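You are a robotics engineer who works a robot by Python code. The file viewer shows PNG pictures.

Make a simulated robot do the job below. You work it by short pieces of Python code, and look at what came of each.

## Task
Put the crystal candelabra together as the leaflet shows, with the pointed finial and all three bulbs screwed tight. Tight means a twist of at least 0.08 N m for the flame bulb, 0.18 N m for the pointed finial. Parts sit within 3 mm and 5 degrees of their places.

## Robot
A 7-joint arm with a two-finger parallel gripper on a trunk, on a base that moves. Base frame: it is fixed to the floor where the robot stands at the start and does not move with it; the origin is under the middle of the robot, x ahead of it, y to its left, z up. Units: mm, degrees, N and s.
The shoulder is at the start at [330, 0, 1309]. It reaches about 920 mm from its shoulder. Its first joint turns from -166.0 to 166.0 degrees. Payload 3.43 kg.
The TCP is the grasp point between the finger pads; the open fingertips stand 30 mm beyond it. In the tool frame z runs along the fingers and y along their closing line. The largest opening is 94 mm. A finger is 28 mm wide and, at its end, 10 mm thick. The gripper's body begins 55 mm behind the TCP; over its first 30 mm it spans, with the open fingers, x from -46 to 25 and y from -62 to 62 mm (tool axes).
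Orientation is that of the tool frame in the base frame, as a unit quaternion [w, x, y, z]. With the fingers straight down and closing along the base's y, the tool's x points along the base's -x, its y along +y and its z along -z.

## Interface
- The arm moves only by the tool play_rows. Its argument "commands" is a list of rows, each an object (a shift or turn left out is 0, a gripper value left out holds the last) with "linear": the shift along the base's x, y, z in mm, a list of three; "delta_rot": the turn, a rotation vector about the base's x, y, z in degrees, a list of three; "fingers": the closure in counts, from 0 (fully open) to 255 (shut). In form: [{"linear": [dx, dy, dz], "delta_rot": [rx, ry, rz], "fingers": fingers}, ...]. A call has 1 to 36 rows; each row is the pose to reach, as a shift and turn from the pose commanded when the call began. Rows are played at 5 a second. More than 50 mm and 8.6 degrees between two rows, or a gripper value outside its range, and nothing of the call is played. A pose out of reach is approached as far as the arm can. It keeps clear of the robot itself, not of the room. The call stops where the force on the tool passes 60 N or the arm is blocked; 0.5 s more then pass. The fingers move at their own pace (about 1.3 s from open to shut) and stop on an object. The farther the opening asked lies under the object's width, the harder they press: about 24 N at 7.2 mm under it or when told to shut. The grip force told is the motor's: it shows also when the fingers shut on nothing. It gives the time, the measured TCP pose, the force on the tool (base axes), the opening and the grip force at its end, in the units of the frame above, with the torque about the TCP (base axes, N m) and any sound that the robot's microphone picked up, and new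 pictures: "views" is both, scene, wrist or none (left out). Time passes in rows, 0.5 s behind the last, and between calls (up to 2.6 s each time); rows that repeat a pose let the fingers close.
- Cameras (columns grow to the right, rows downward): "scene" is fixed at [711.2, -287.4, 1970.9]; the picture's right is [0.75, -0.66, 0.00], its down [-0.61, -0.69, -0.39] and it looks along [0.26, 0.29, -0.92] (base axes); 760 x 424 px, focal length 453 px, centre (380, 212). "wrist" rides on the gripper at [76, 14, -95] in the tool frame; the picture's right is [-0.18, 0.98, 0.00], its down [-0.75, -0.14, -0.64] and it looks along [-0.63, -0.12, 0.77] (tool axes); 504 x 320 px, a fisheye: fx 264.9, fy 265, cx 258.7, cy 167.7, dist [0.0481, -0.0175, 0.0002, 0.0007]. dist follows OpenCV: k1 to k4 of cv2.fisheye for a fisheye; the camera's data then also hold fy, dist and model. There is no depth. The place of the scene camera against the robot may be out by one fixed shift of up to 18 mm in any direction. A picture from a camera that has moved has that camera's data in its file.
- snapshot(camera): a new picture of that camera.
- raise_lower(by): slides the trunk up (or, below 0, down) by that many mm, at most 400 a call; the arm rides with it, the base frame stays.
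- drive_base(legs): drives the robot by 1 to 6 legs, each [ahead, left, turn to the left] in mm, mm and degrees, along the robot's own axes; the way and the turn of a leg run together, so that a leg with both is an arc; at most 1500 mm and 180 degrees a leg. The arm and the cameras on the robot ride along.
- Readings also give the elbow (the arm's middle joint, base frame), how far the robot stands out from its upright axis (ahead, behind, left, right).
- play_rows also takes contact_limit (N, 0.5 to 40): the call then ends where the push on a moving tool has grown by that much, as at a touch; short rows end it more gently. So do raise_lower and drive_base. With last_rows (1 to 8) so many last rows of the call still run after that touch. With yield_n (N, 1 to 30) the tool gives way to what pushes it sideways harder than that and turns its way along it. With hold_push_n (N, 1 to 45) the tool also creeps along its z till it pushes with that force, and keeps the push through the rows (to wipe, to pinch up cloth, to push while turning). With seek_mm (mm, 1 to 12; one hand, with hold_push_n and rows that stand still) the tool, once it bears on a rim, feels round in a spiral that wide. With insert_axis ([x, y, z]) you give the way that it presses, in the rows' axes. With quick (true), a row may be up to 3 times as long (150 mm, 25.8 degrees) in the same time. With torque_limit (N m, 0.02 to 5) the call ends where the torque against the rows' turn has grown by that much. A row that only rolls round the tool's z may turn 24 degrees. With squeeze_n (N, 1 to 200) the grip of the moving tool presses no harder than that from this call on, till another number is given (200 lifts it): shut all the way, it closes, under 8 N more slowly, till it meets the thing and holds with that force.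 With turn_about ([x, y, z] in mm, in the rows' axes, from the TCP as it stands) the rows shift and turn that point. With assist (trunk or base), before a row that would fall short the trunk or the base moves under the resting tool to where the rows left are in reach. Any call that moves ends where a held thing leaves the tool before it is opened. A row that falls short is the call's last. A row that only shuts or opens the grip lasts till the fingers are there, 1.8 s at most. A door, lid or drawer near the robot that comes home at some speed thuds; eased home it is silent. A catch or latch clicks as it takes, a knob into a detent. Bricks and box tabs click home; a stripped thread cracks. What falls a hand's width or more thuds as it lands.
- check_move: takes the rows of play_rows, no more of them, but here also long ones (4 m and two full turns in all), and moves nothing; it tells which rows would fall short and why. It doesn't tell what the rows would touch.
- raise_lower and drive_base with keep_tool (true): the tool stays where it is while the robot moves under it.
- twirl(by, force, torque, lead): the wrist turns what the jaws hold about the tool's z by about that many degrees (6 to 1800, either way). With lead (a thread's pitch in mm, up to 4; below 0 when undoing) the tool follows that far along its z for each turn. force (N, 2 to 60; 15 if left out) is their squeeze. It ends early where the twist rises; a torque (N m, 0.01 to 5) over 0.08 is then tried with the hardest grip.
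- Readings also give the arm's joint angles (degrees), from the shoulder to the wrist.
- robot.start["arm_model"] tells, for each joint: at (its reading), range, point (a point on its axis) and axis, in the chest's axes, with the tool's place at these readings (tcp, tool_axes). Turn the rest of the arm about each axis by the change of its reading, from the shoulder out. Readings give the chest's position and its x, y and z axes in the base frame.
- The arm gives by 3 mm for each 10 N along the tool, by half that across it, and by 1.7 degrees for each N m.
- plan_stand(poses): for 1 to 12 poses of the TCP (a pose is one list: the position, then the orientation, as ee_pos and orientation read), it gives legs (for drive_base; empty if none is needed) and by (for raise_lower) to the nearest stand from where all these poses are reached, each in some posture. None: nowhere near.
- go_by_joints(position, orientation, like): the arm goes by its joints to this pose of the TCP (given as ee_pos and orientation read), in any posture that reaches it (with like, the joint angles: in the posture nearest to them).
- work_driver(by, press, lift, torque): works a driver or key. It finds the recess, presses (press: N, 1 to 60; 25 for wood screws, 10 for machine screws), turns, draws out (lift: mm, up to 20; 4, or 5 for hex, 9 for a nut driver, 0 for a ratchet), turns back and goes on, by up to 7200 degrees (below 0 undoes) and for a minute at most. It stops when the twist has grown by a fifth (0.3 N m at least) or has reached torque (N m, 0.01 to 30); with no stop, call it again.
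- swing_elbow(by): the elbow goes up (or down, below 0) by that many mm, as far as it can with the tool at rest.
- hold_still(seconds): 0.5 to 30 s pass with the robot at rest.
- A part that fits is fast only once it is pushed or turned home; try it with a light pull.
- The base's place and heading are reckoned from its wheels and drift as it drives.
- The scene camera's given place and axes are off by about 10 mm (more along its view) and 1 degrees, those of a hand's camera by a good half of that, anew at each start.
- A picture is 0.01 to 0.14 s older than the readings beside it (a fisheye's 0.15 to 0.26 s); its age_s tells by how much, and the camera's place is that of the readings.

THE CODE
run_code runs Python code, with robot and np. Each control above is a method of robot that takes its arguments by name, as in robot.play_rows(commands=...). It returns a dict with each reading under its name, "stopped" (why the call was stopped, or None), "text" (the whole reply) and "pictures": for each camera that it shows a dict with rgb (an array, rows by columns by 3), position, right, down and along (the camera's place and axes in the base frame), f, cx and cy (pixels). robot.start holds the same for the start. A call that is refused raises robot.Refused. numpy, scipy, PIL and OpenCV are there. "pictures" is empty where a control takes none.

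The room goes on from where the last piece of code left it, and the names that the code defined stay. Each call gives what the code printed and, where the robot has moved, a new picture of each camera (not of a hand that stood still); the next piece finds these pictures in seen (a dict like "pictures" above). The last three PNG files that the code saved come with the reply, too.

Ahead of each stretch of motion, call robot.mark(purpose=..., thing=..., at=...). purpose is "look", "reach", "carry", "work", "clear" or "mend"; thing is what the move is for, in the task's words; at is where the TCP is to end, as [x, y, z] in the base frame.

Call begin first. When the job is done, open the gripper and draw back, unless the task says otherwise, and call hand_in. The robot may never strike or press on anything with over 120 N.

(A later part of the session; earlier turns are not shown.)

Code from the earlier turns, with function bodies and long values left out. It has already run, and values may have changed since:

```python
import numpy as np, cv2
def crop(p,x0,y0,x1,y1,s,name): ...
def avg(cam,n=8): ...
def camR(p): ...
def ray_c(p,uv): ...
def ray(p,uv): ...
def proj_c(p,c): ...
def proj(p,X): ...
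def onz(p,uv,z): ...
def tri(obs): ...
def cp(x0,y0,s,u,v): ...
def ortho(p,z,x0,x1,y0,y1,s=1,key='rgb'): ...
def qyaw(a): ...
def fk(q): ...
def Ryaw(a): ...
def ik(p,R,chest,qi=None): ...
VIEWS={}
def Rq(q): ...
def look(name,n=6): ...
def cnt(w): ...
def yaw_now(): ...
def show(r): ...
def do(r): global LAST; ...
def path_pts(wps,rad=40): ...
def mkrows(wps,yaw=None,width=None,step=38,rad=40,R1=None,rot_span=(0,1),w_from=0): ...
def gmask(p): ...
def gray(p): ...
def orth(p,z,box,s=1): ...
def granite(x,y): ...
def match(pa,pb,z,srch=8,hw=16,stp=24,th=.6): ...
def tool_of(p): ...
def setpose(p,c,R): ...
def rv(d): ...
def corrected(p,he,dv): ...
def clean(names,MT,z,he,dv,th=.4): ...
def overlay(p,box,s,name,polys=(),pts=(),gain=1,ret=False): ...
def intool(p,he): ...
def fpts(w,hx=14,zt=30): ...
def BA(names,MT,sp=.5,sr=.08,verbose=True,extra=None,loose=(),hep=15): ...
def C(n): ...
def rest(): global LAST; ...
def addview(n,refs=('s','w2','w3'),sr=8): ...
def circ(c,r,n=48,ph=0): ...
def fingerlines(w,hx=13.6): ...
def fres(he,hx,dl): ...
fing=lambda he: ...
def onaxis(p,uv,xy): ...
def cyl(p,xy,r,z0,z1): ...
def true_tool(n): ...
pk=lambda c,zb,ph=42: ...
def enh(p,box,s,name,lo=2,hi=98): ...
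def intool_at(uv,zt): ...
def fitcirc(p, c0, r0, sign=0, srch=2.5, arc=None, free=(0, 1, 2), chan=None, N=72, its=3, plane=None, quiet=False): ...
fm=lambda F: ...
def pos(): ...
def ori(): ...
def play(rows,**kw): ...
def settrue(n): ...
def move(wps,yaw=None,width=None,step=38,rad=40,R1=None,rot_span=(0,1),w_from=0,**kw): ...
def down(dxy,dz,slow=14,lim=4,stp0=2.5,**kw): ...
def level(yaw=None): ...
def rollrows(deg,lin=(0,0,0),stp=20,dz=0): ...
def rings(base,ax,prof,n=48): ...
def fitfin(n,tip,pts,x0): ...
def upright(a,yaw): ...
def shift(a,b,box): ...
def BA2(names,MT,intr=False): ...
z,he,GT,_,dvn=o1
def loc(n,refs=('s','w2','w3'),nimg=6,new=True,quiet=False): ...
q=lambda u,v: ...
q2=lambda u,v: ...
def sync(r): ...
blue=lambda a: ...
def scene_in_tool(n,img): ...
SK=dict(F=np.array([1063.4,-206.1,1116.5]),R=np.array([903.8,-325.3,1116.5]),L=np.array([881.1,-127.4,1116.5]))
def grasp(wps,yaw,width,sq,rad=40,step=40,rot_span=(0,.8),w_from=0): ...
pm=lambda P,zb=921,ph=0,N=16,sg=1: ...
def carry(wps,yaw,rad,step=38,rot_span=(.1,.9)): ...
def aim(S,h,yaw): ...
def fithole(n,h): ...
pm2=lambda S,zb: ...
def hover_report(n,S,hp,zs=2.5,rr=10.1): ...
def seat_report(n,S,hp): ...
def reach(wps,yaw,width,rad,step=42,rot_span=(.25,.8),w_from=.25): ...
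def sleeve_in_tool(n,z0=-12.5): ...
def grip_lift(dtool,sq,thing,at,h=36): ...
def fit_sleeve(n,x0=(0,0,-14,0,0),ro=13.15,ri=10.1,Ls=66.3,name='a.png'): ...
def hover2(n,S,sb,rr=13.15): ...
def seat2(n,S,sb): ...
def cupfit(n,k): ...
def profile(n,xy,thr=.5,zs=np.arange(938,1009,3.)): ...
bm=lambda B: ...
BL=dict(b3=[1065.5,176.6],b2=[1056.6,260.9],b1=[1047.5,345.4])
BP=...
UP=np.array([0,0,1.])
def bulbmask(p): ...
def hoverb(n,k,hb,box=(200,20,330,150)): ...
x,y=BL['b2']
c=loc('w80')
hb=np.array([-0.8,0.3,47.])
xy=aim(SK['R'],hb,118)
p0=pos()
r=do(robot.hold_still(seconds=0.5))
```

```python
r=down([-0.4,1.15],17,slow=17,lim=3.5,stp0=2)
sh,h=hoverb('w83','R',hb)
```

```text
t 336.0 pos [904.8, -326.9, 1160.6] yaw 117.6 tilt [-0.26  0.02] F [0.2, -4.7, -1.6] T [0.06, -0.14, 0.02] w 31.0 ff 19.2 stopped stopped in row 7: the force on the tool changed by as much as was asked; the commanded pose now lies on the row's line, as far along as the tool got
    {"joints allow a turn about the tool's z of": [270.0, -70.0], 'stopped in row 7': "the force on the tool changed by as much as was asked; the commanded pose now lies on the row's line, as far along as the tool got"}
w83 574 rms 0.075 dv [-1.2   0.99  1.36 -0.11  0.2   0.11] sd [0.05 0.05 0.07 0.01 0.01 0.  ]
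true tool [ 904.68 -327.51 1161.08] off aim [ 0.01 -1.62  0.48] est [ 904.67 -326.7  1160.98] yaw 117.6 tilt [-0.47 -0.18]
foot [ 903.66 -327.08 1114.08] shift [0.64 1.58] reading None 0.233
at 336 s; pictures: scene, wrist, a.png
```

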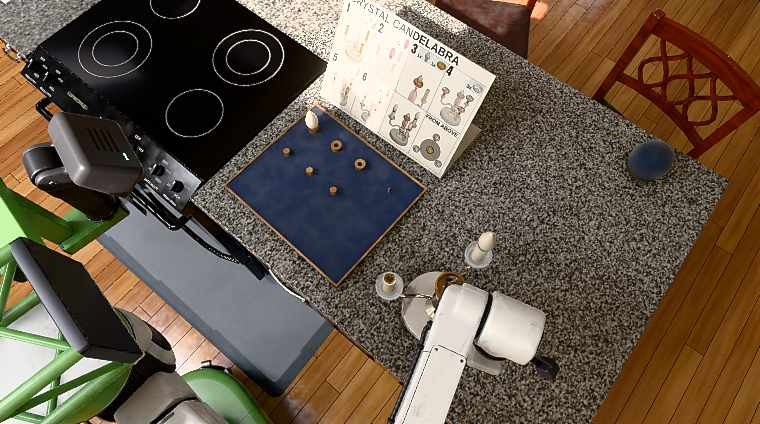

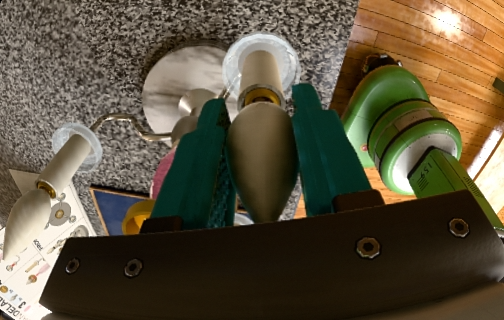

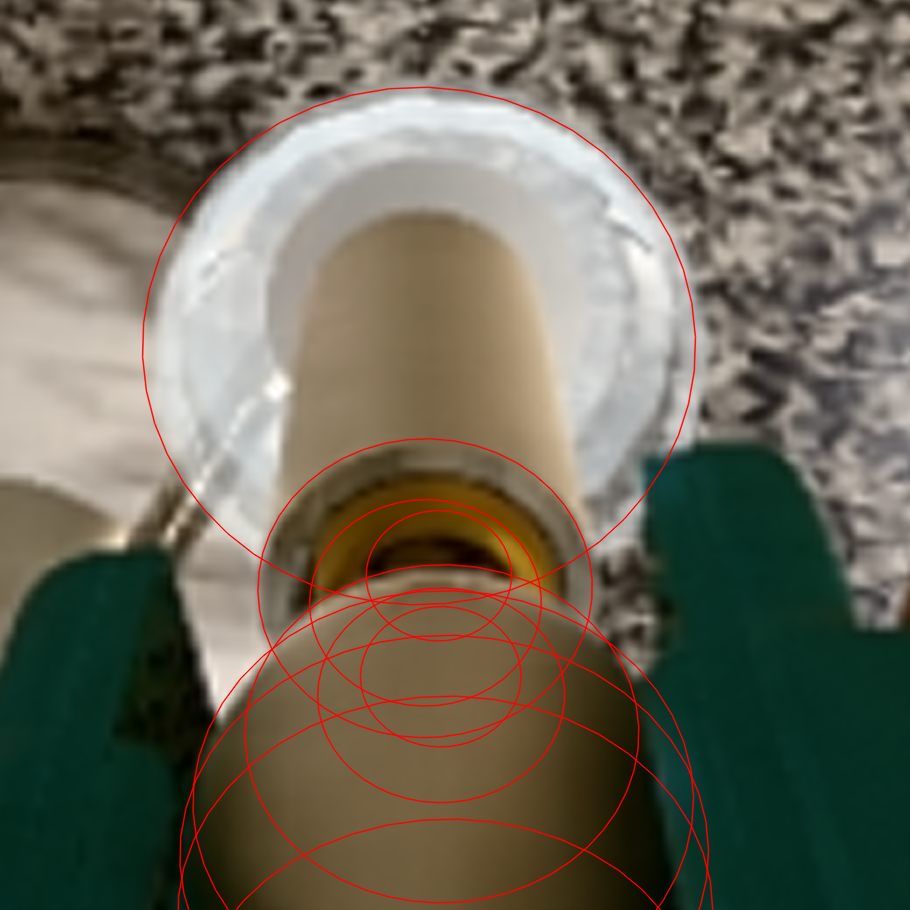

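```python
robot.mark(purpose='work',thing='flame bulb',at=[904.5,-326.5,1152.])
r=play(rollrows(-205,lin=(0,-0.65,0),stp=18),hold_push_n=3,torque_limit=.12,turn_about=[-0.2,0.35,0])
print(r['elbow'],r['joint angles'])
sh,h=hoverb('w84','R',hb)
```

```text
t 339.1 pos [903.6, -324.5, 1159.6] yaw -87.1 tilt [0.16 0.  ] F [-6.1, 0.0, 1.5] T [-0.03, -0.12, -0.02] w 31.0 ff 18.7 stopped None
    {"joints allow a turn about the tool's z of": [60.0, -280.0]}
[562.7, -362.3, 1349.5] [83.7, 95.0, -86.6, 107.3, 95.7, -91.8, 110.8]
w84 642 rms 0.063 dv [ 0.75 -0.35 -0.1  -0.21  0.1   2.8 ] sd [0.05 0.05 0.05 0.01 0.01 0.  ]
true tool [ 904.74 -323.   1158.3 ] off aim [ 0.07  4.35 -1.3 ] est [ 904.7  -325.17 1158.56] yaw -86.1 tilt [-0.14 -0.29]
foot [ 905.01 -324.   1111.31] shift [-0.71 -1.5 ] reading None 0.224
at 339 s; pictures: scene, wrist, a.png
```

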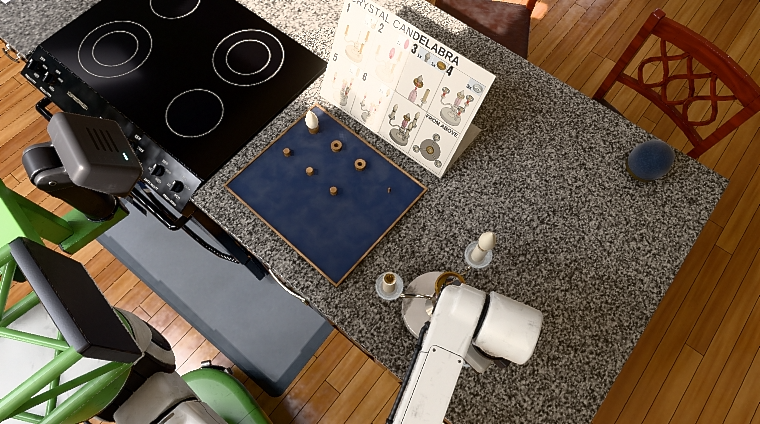

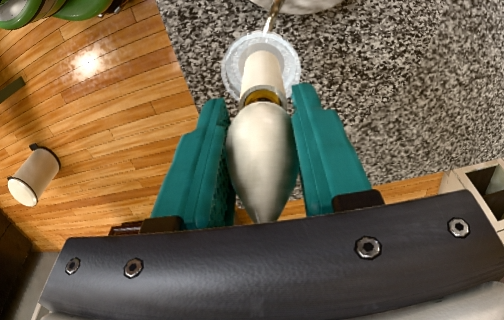

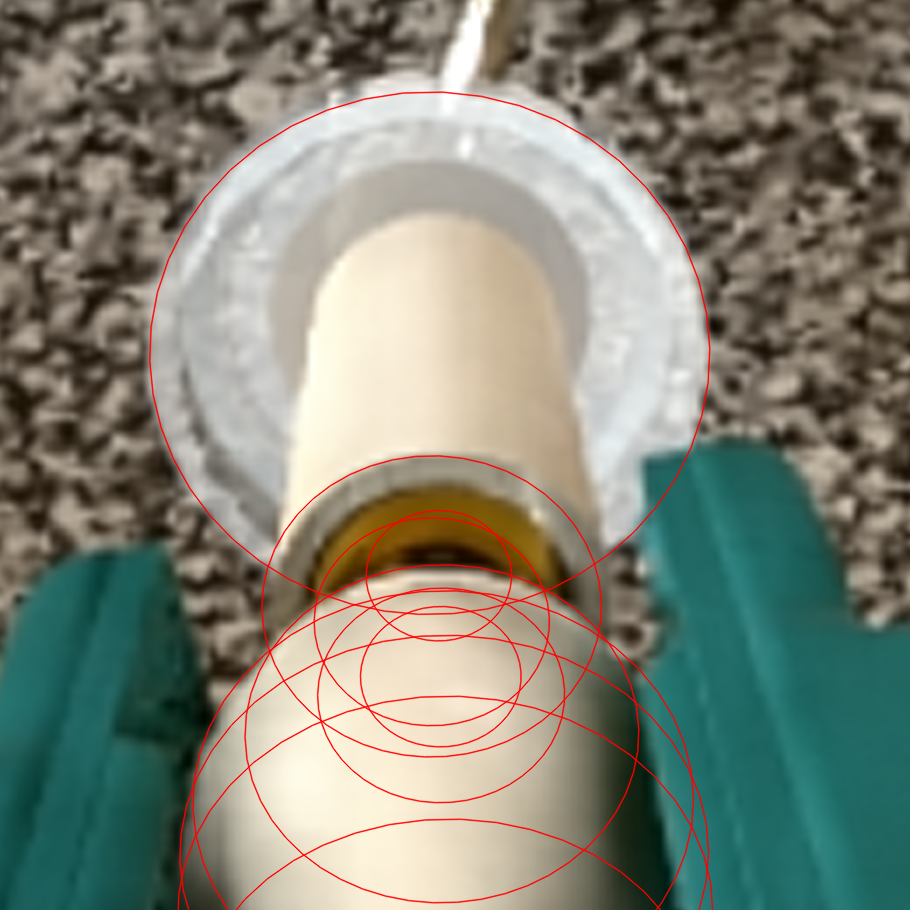

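```python
rows=[{'linear':[-0.9,-0.3,0],'fingers':cnt(41)}]+rollrows(170,lin=(-0.9,-0.6,0.5),stp=23)
r=play(rows)
r=do(robot.twirl(by=1440,force=15,torque=0.13,lead=2.2)); sync(r)
print(r['text'])
sh,h=hoverb('w85','R',hb,box=(190,30,340,235))
```

```text
t 342.6 pos [904.1, -324.3, 1159.2] yaw 82.9 tilt [-0.4   0.11] F [-0.3, 0.3, -1.0] T [-0.01, 0.0, 0.01] w 41.1 ff 0.1 stopped None
    {"joints allow a turn about the tool's z of": [230.0, -110.0]}
t 382.4 pos [904.9, -324.4, 1151.7] yaw -3.7 tilt [-0.45  0.36] F [0.2, -0.4, 0.1] T [0.02, -0.03, 0.0] w 47.9 ff 0.0 stopped the twist at the wrist rose to the torque asked for
    {'mean force': [-0.31, 0.21, 0.76], 'fingers rolled': 863.0, 'strokes': 7}
t: 382.4
ee_pos: [904.9, -324.4, 1151.7]
orientation: [-0.004, 0.032, 0.999, 0.003]
force: [0.2, -0.4, 0.1]
mean force: [-0.31, 0.21, 0.76]
torque: [0.02, -0.03, 0.0]
gripper_width: 47.9
finger_force: 0.0
joint angles: [78.8, 73.6, -68.3, 106.5, 79.9, -115.0, 26.0]
elbow: [590.5, -343.2, 1225.4]
trunk travel left (down, up): [-512.0, 98.0]
robot x, y, heading: [157.4, 0.7, -0.1]
stands out: [799.0, 450.0, 290.0, 423.0]
chest position: [485.3, 0.8, 1317.4]
chest axes: [[1.0, -0.0018, -0.0002], [0.0018, 1.0, 0.0001], [0.0002, -0.0001, 1.0]]
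fingers rolled: 863.0
strokes: 7
stopped: the twist at the wrist rose to the torque asked for
w85 368 rms 0.065 dv [ 0.72  0.83  0.6  -0.08  0.15 -0.03] sd [0.05 0.04 0.03 0.01 0.01 0.  ]
true tool [ 904.8  -325.45 1151.24] off aim [-0.1  -1.05 -0.46] est [ 904.83 -325.13 1151.38] yaw -3.7 tilt [-0.47  0.37]
foot [ 905.23 -324.9  1104.24] shift [-0.93 -0.6 ] reading None 0.235
at 382 s; pictures: scene, wrist, a.png
```

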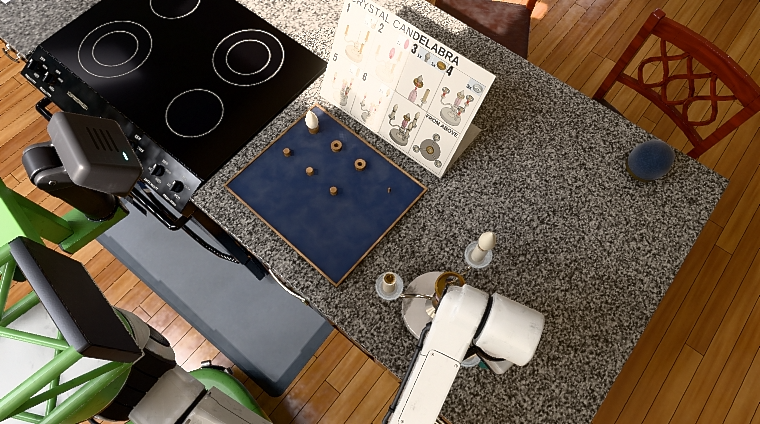

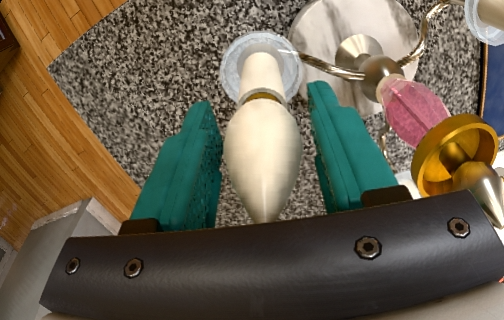

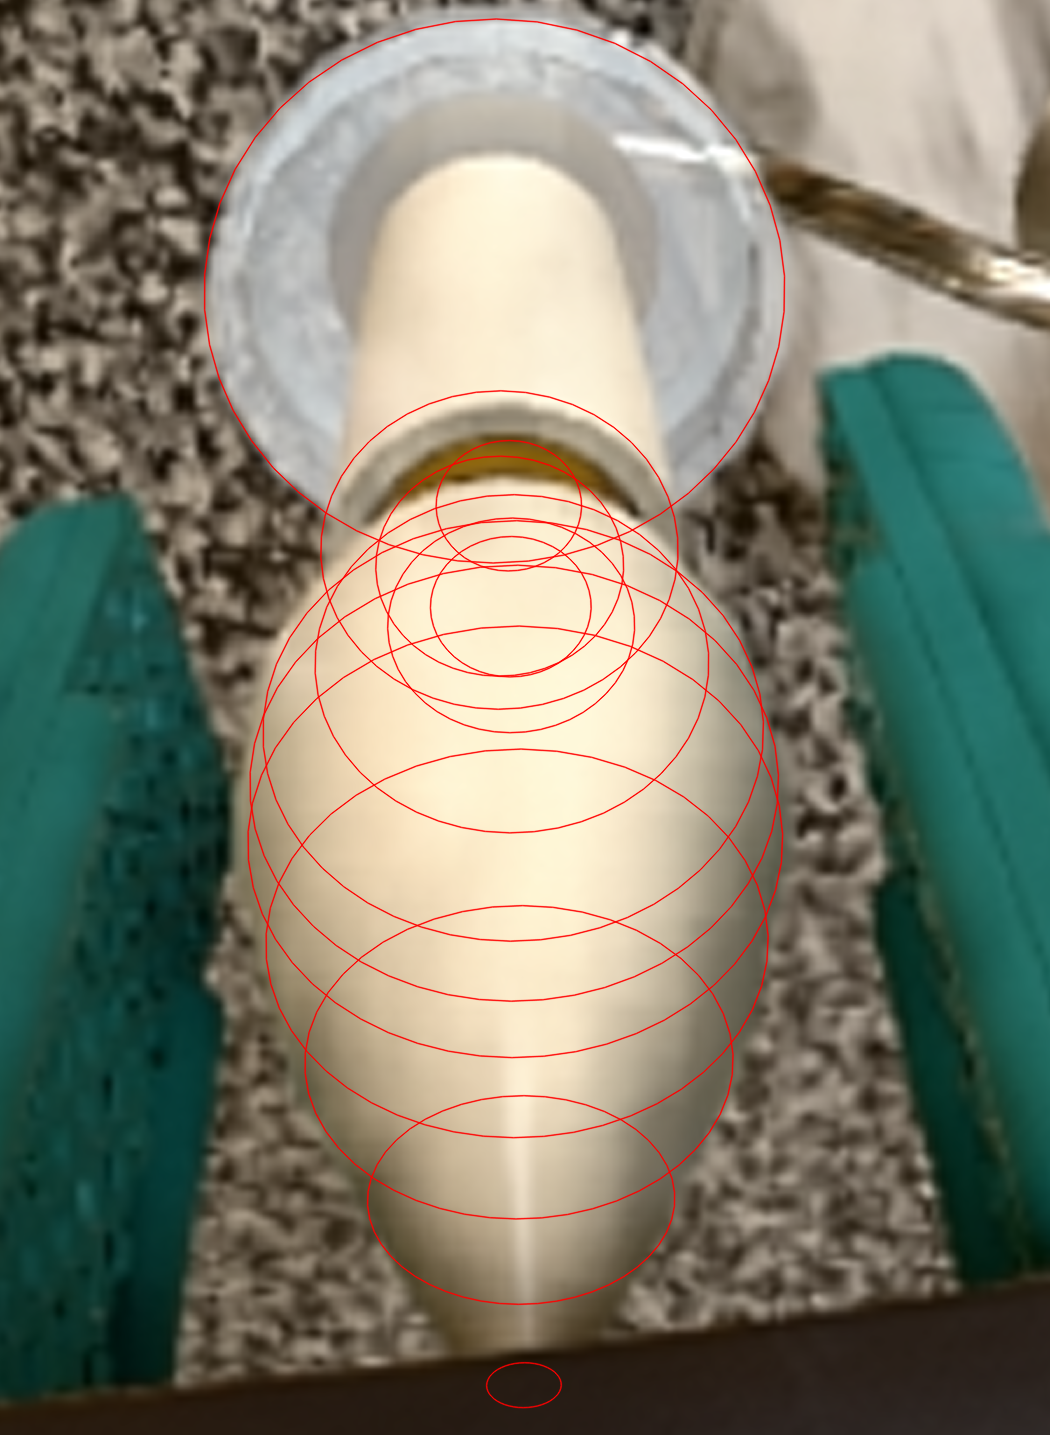

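```python
robot.mark(purpose='clear',thing='flame bulb',at=[908.,-310.,1255.])
p0=pos()
r=play(mkrows([[p0[0],p0[1],1240],[908,-310,1255]],5,52,38,[14],None,(.3,1),.3)); print(r['elbow'],r['joint angles'])
if not r['stopped'] and r['elbow'][2]>1335:
    x,y=BL['b1']
    robot.mark(purpose='reach',thing='flame bulb',at=[x,y,968.5])
    r=reach([[x-8,y-40,1250],[x,y,1110],[x,y,1060],[x,y,969.]],100,52,[110,24,10],step=42,rot_span=(.05,.7))
    print(r['elbow'],r['joint angles'])
    c=loc('w86')
    overlay(intool(VIEWS['w86'],he),(190,55,340,235),6,'a.png',rings(np.array([-.3,.3,46.5]),-UP,BP),gain=1.2)
```

```text
t 384.0 pos [905.7, -309.8, 1255.0] yaw 5.4 tilt [0.11 0.01] F [-0.5, -0.5, -0.4] T [-0.02, 0.0, 0.02] w 52.1 ff 0.1 stopped None
    {"joints allow a turn about the tool's z of": [160.0, -190.0]}
[571.4, -354.3, 1391.3] [81.8, 99.8, -75.6, 104.5, 103.3, -101.2, 19.8]
t 389.3 pos [1046.1, 343.4, 971.4] yaw 100.2 tilt [-0.1   0.23] F [0.0, -0.4, 0.2] T [0.0, -0.03, 0.01] w 52.1 ff 0.1 stopped None
    {"joints allow a turn about the tool's z of": [200.0, -140.0]}
[841.4, 68.7, 1237.7] [-5.4, 78.2, -95.4, 63.9, 81.8, -79.8, -29.8]
no matches
w86 using the reading
true tool [1046.62  341.23  969.71] off aim [-0.88 -4.17  0.71] est [1047.32  344.57  969.14] yaw 100.0 tilt [-0.18  0.21]
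at 389 s; pictures: scene, wrist, a.png
```

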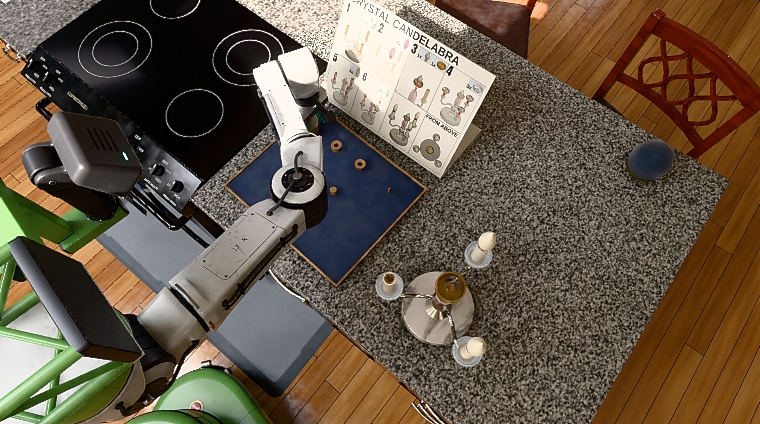

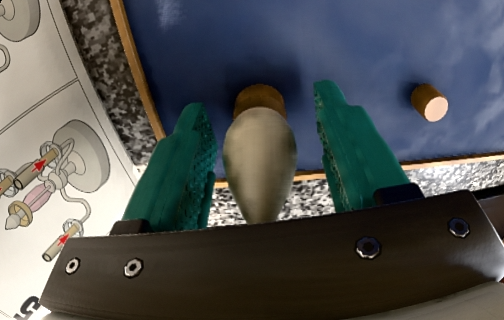

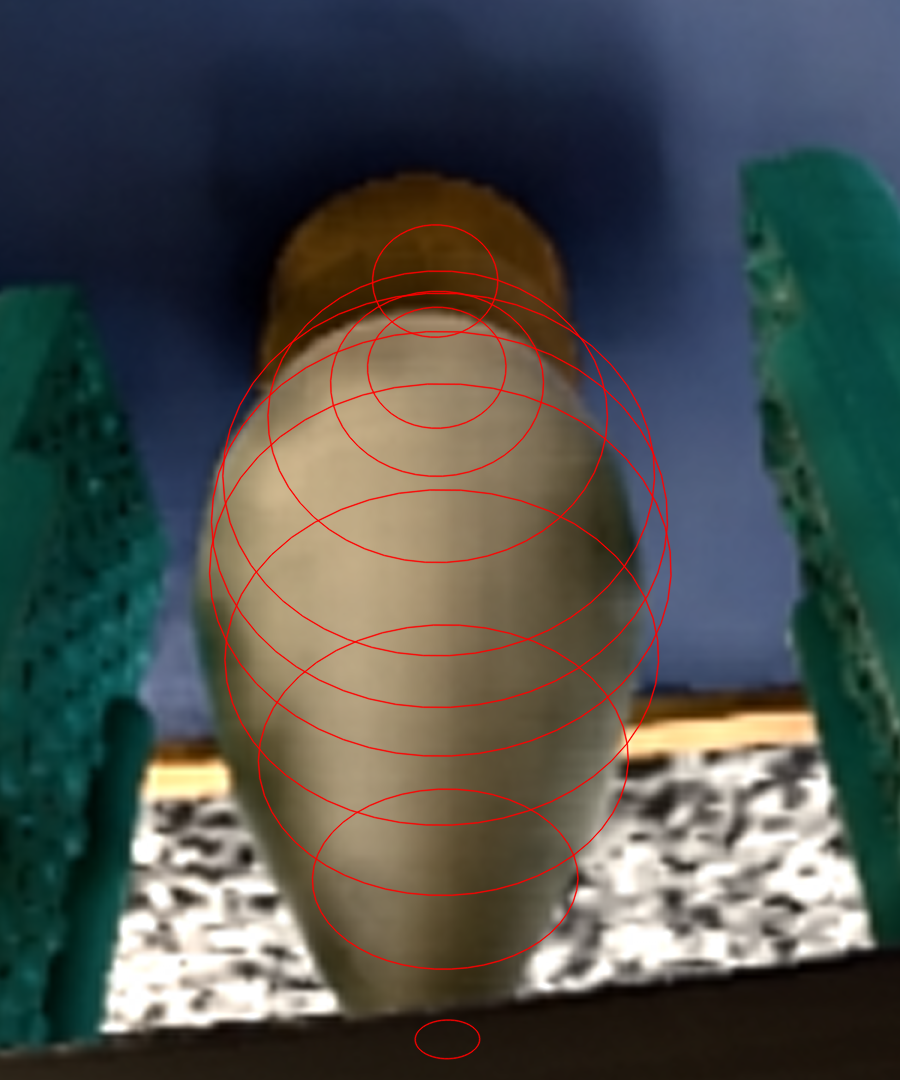

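```python
overlay(intool(VIEWS['w86'],he),(190,55,340,235),6,'a.png',rings(np.array([-4.2,-2.0,47.3]),-UP,BP),gain=1.2)
```

```text
at 389 s; pictures: a.png
```

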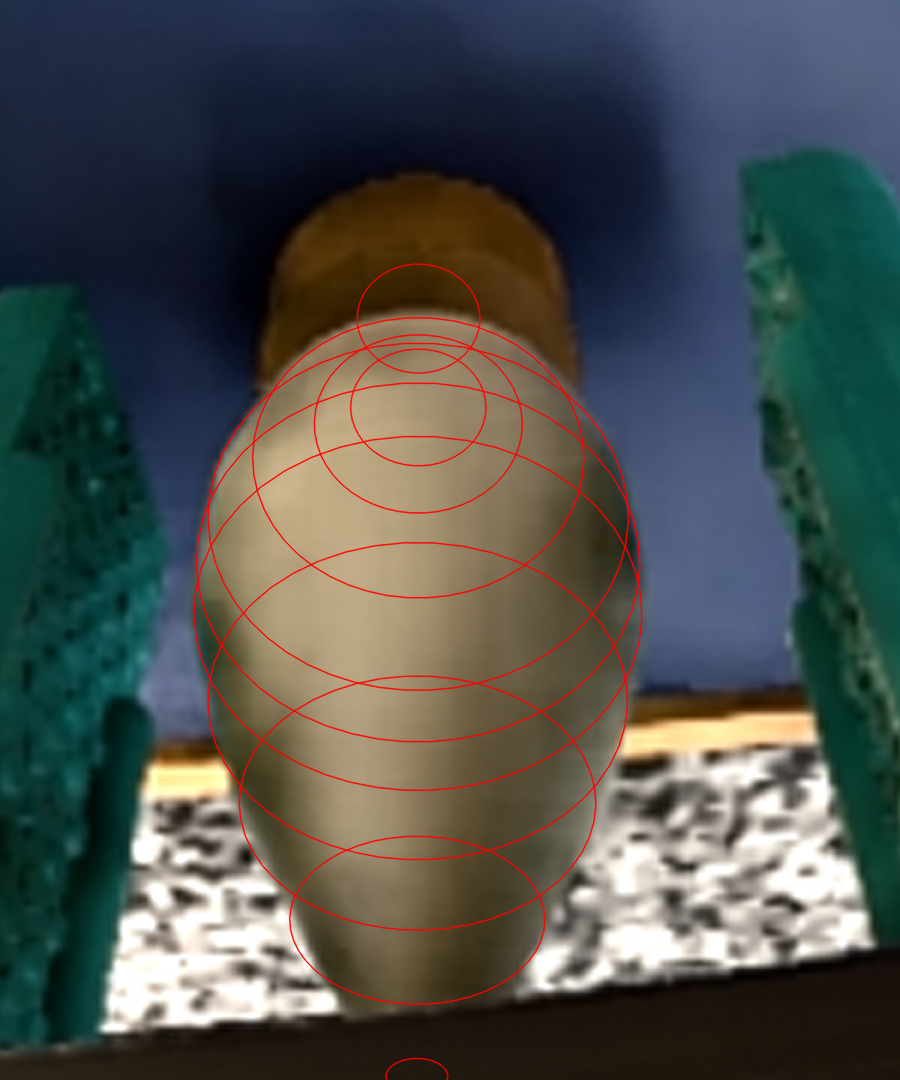

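```python
r=grip_lift([-3.3,-2.0,0.6],20,'flame bulb',[881.2,-127.2,1158.],h=22)
look('w87',1)
overlay(intool(VIEWS['w87'],he),(190,55,340,235),6,'a.png',rings(np.array([-.3,.3,46.5]),-UP,BP),gain=1.4)
```

```text
t 390.7 pos [1047.8, 346.8, 970.0] yaw 100.1 tilt [-0.19  0.31] F [-1.0, -0.1, 0.8] T [-0.01, 0.03, -0.02] w 30.8 ff 18.9 stopped None
    {"joints allow a turn about the tool's z of": [210.0, -140.0]}
t 392.4 pos [1049.0, 348.3, 990.5] yaw 100.1 tilt [-0.19  0.31] F [0.3, 0.1, -0.1] T [-0.02, -0.02, -0.04] w 30.8 ff 18.8 stopped None
    {"joints allow a turn about the tool's z of": [200.0, -140.0]}
at 392 s; pictures: scene, wrist, a.png
```

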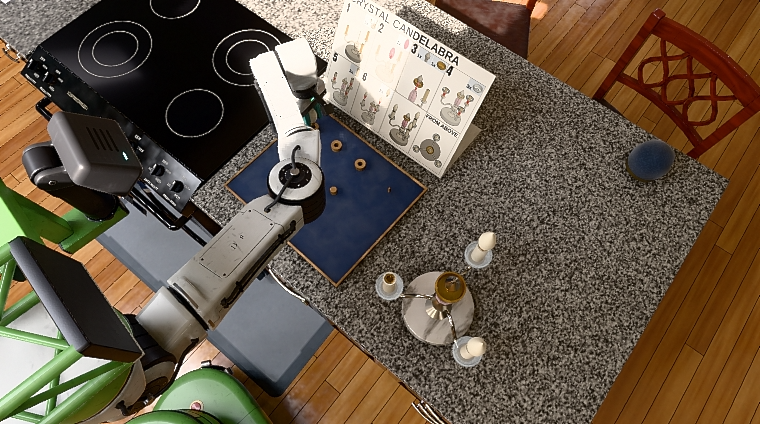

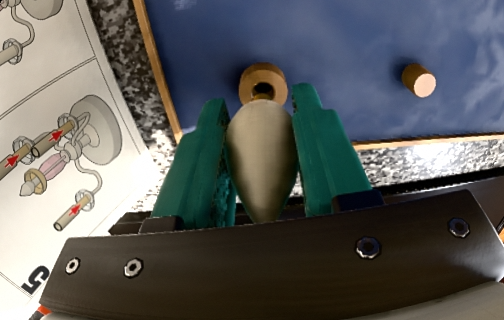

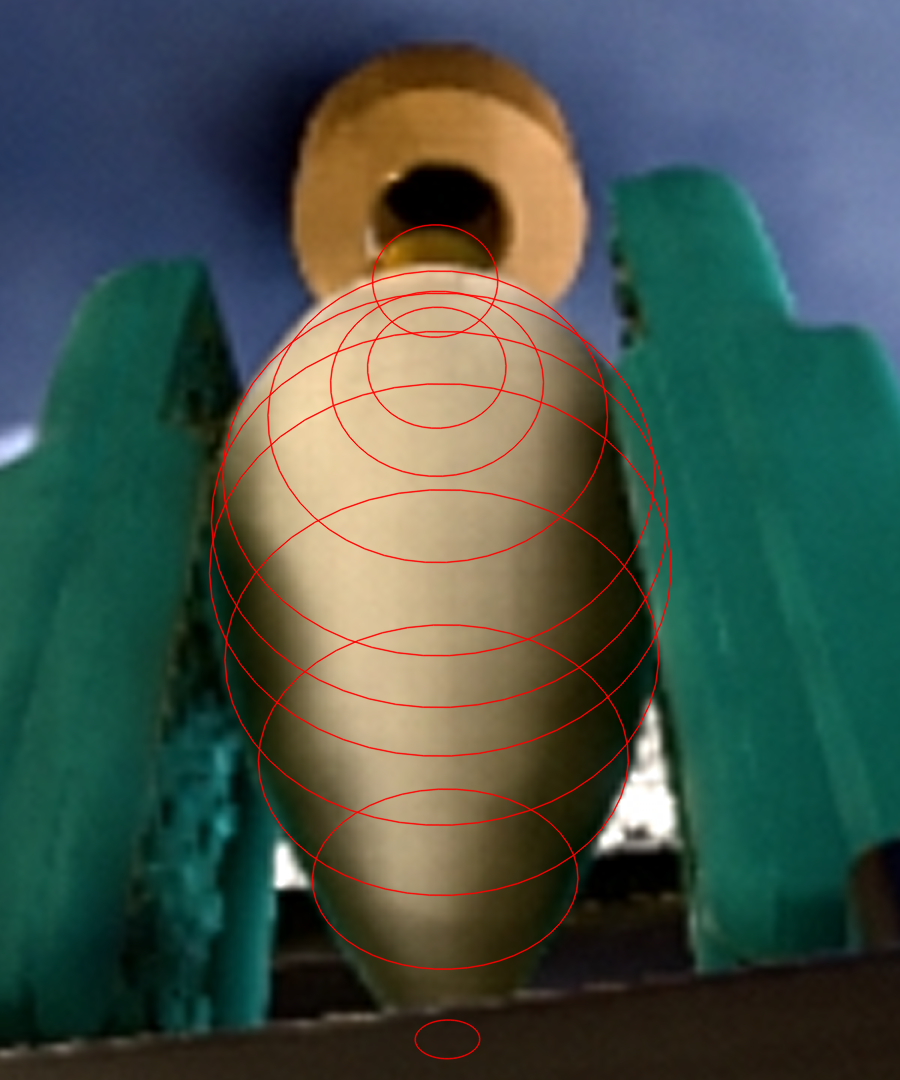

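```python
hb=np.array([-0.6,-0.8,46.5])
xy=aim(SK['L'],hb,148)
p0=pos()
r=move([[p0[0],p0[1],1100],[965,110,1195],[xy[0],xy[1],1195],[xy[0],xy[1],1169.5]],148,None,40,[60,100,24])
r=do(robot.hold_still(seconds=0.5)); print(r['elbow'],r['joint angles'])
sh,h=hoverb('w88','L',hb)
```

```text
t 396.7 pos [880.2, -127.0, 1168.6] yaw 148.3 tilt [ 0.16 -0.28] F [-0.5, -0.4, 0.0] T [-0.03, 0.01, 0.01] w 30.8 ff 19.0 stopped None
    {"joints allow a turn about the tool's z of": [260.0, -80.0]}
t 397.2 pos [880.4, -126.8, 1168.5] yaw 148.2 tilt [-0.03 -0.11] F [-0.1, -0.2, -0.3] T [0.01, 0.04, -0.02] w 30.8 ff 18.6 stopped None
    {'mean force': [0.22, 0.04, -0.77]}
[617.8, -347.9, 1329.5] [74.4, 91.0, -80.0, 131.5, 97.5, -96.9, -90.7]
w88 65 rms 0.064 dv [ 0.63  0.26  0.26 -0.16  0.17  0.13] sd [0.34 0.34 0.09 0.07 0.07 0.02]
true tool [ 881.62 -127.66 1167.69] off aim [ 0.33  0.52 -1.81] est [ 881.46 -127.92 1168.59] yaw 148.0 tilt [-0.24 -0.21]
foot [ 881.34 -126.83 1121.18] shift [-0.14 -0.36] reading None 0.226
at 397 s; pictures: scene, wrist, a.png
```

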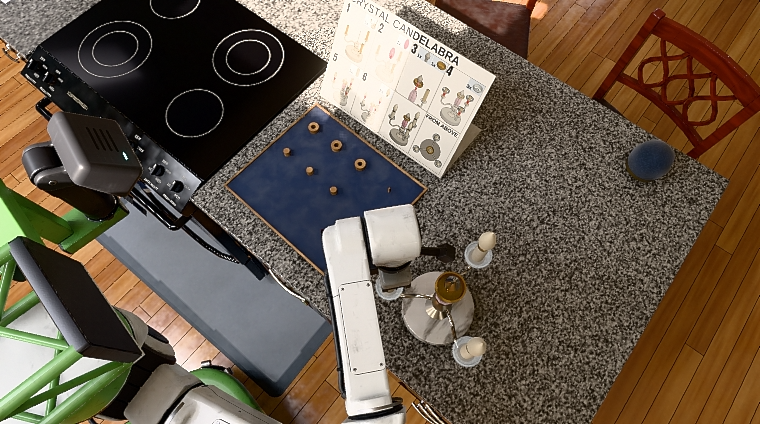

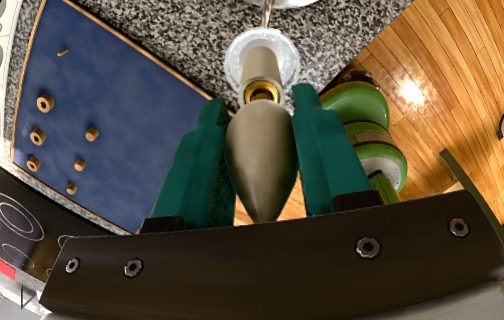

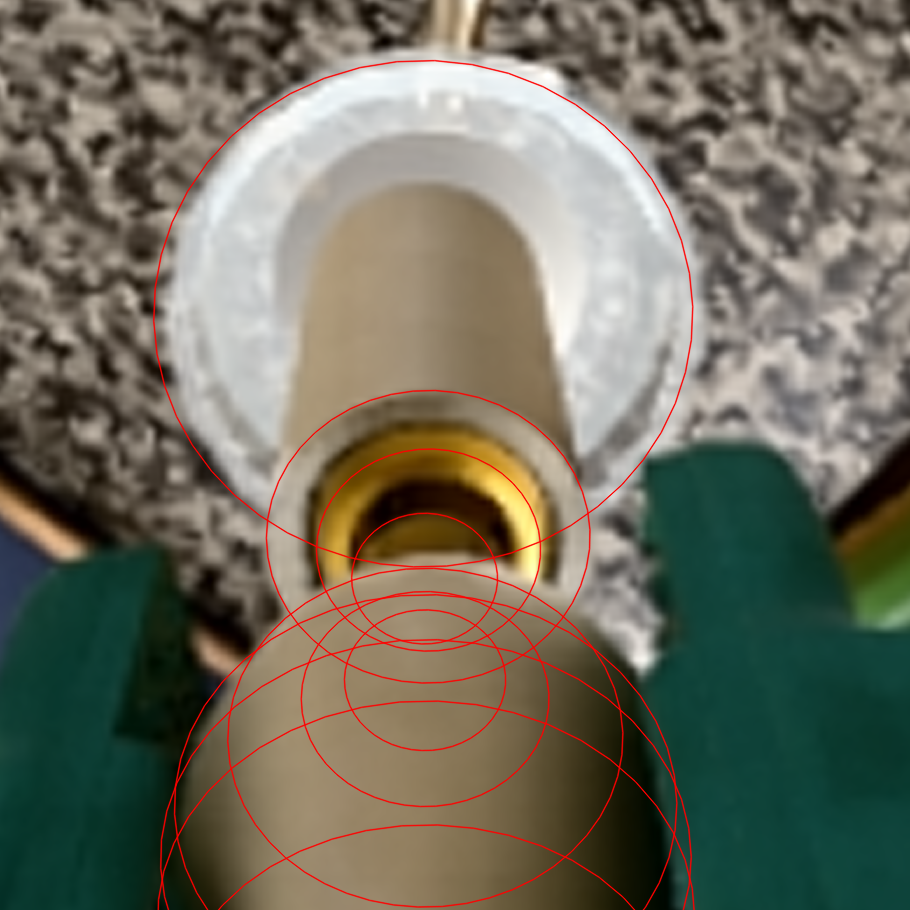

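```python
r=down([0,0],15,slow=15,lim=3.5,stp0=2)
sh,h=hoverb('w89','L',hb)
```

```text
t 398.9 pos [880.4, -128.1, 1160.5] yaw 148.2 tilt [-0.14 -0.08] F [-1.7, 0.3, 0.4] T [0.02, 0.04, -0.03] w 30.8 ff 18.3 stopped stopped in row 6: the force on the tool changed by as much as was asked; the commanded pose now lies on the row's line, as far along as the tool got
    {"joints allow a turn about the tool's z of": [260.0, -80.0], 'stopped in row 6': "the force on the tool changed by as much as was asked; the commanded pose now lies on the row's line, as far along as the tool got"}
w89 67 rms 0.061 dv [ 0.6   0.29 -1.26 -0.19  0.19 -0.02] sd [0.33 0.32 0.08 0.07 0.07 0.02]
true tool [ 881.99 -128.17 1159.28] off aim [ 0.53 -0.25 -1.22] est [ 881.72 -128.05 1159.52] yaw 148.2 tilt [-0.36 -0.12]
foot [ 881.61 -127.27 1112.78] shift [-0.4   0.08] reading None 0.244
at 399 s; pictures: scene, wrist, a.png
```

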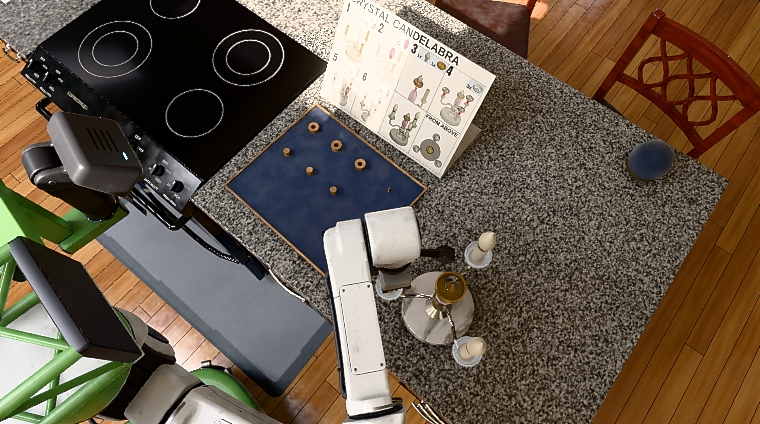

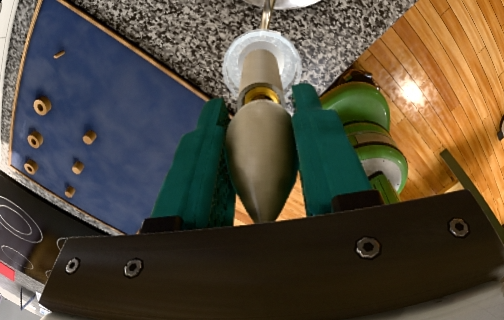

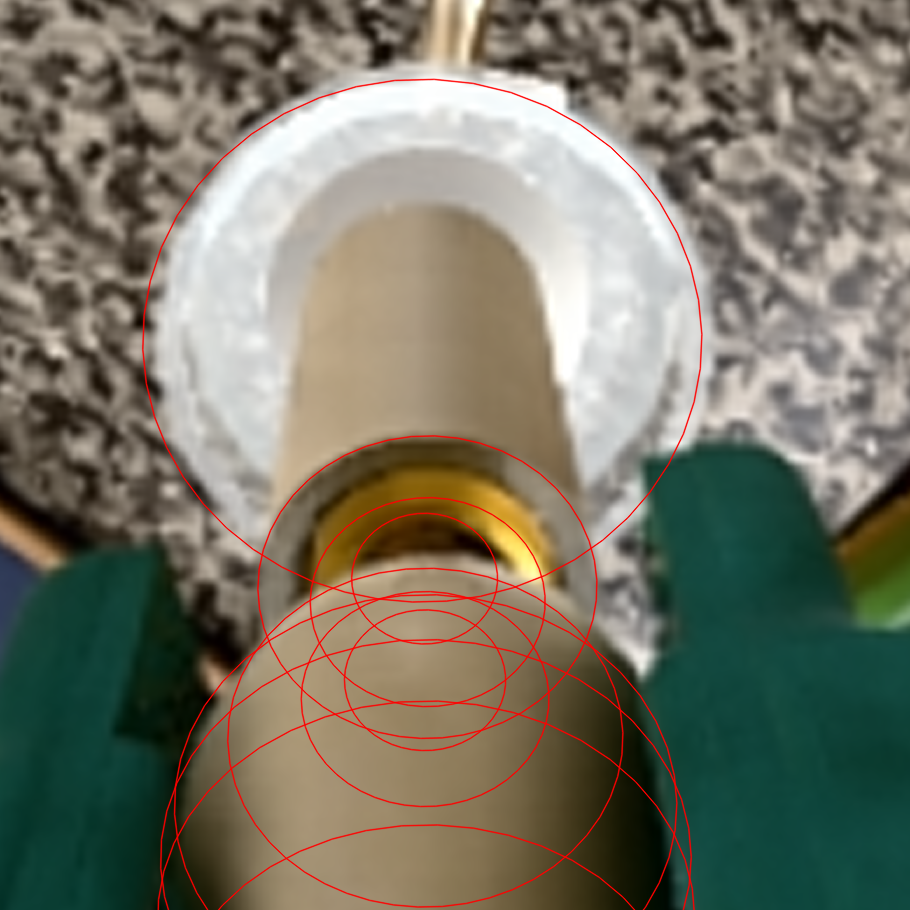

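```python
robot.mark(purpose='work',thing='flame bulb',at=[881.,-127.5,1152.])
r=play(rollrows(-205,lin=(-0.2,0,0),stp=18),hold_push_n=3,torque_limit=.12)
print(r['elbow'],r['joint angles'])
sh,h=hoverb('w90','L',hb)
```

```text
t 401.9 pos [880.6, -127.7, 1157.8] yaw -56.6 tilt [0.05 0.1 ] F [-3.8, 2.6, 4.3] T [-0.02, -0.03, 0.01] w 30.8 ff 18.9 stopped None
    {"joints allow a turn about the tool's z of": [60.0, -280.0]}
[617.1, -350.6, 1345.1] [75.0, 93.6, -83.4, 131.8, 97.1, -92.4, 113.6]
w90 3 rms 0.269 dv [ 1.95 -2.45  0.57 -0.14  0.1   0.04] sd [0.43 0.5  1.42 0.1  0.1  0.1 ]
w90 using the reading
true tool [ 879.24 -125.96 1157.66] off aim [-2.29  2.09 -0.14] est [ 881.06 -127.63 1157.75] yaw -56.6 tilt [-0.11 -0.05]
foot [ 878.8  -126.95 1111.16] shift [ 2.4  -0.24] reading None 0.218
at 402 s; pictures: scene, wrist, a.png
```

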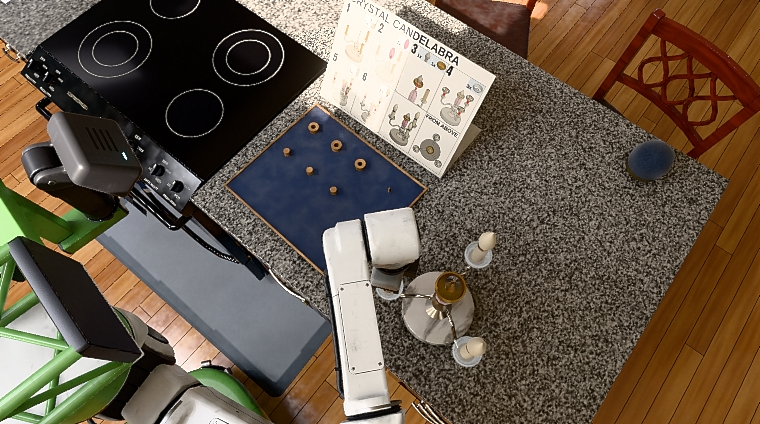

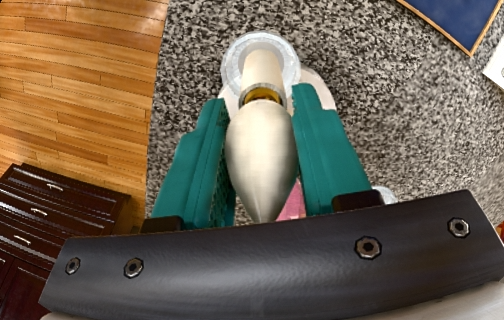

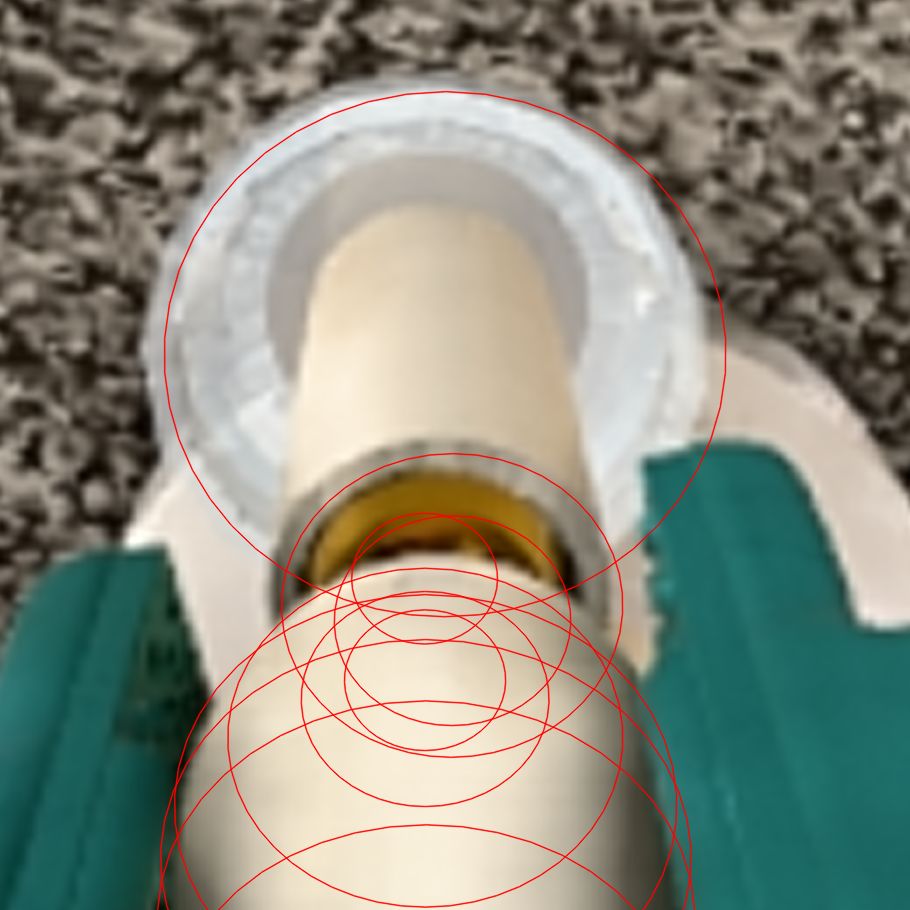

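```python
rows=[{'linear':[-0.4,0.3,0],'fingers':cnt(41)}]+rollrows(170,lin=(-0.4,0.3,1.0),stp=23)
r=play(rows)
r=do(robot.twirl(by=1440,force=15,torque=0.13,lead=2.2)); sync(r)
print(r['text'])
sh,h=hoverb('w91','L',hb,box=(190,30,340,235))
```

```text
t 405.0 pos [880.7, -127.3, 1157.5] yaw 113.3 tilt [-0.19  0.13] F [0.3, -0.3, 0.5] T [-0.02, 0.0, 0.03] w 40.9 ff 0.2 stopped None
    {"joints allow a turn about the tool's z of": [230.0, -110.0]}
t 446.0 pos [880.3, -128.5, 1150.7] yaw 26.2 tilt [-0.28  0.17] F [-0.7, 0.2, -0.1] T [0.01, 0.0, -0.02] w 48.3 ff 0.1 stopped the twist at the wrist rose to the torque asked for
    {'mean force': [-0.48, 0.31, 0.62], 'fingers rolled': 866.0, 'strokes': 7}
t: 446.0
ee_pos: [880.3, -128.5, 1150.7]
orientation: [-0.002, -0.227, 0.974, 0.002]
force: [-0.7, 0.2, -0.1]
mean force: [-0.48, 0.31, 0.62]
torque: [0.01, 0.0, -0.02]
gripper_width: 48.3
finger_force: 0.1
joint angles: [70.4, 71.3, -71.0, 131.7, 88.2, -116.3, 31.4]
elbow: [634.6, -325.5, 1213.8]
trunk travel left (down, up): [-515.0, 95.0]
robot x, y, heading: [157.4, 0.7, -0.1]
stands out: [776.0, 450.0, 290.0, 405.0]
chest position: [486.1, -0.6, 1319.9]
chest axes: [[1.0, -0.0018, -0.0002], [0.0018, 1.0, 0.0001], [0.0002, -0.0001, 1.0]]
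fingers rolled: 866.0
strokes: 7
stopped: the twist at the wrist rose to the torque asked for
w91 451 rms 0.060 dv [ 0.17  1.05 -0.23 -0.16  0.07 -0.07] sd [0.05 0.06 0.04 0.01 0.01 0.  ]
true tool [ 880.82 -127.75 1151.14] off aim [0.52 0.75 0.44] est [ 880.67 -127.98 1151.01] yaw 26.2 tilt [-0.39  0.08]
foot [ 881.4  -128.14 1104.64] shift [-0.19  0.95] reading None 0.244
at 446 s; pictures: scene, wrist, a.png
```

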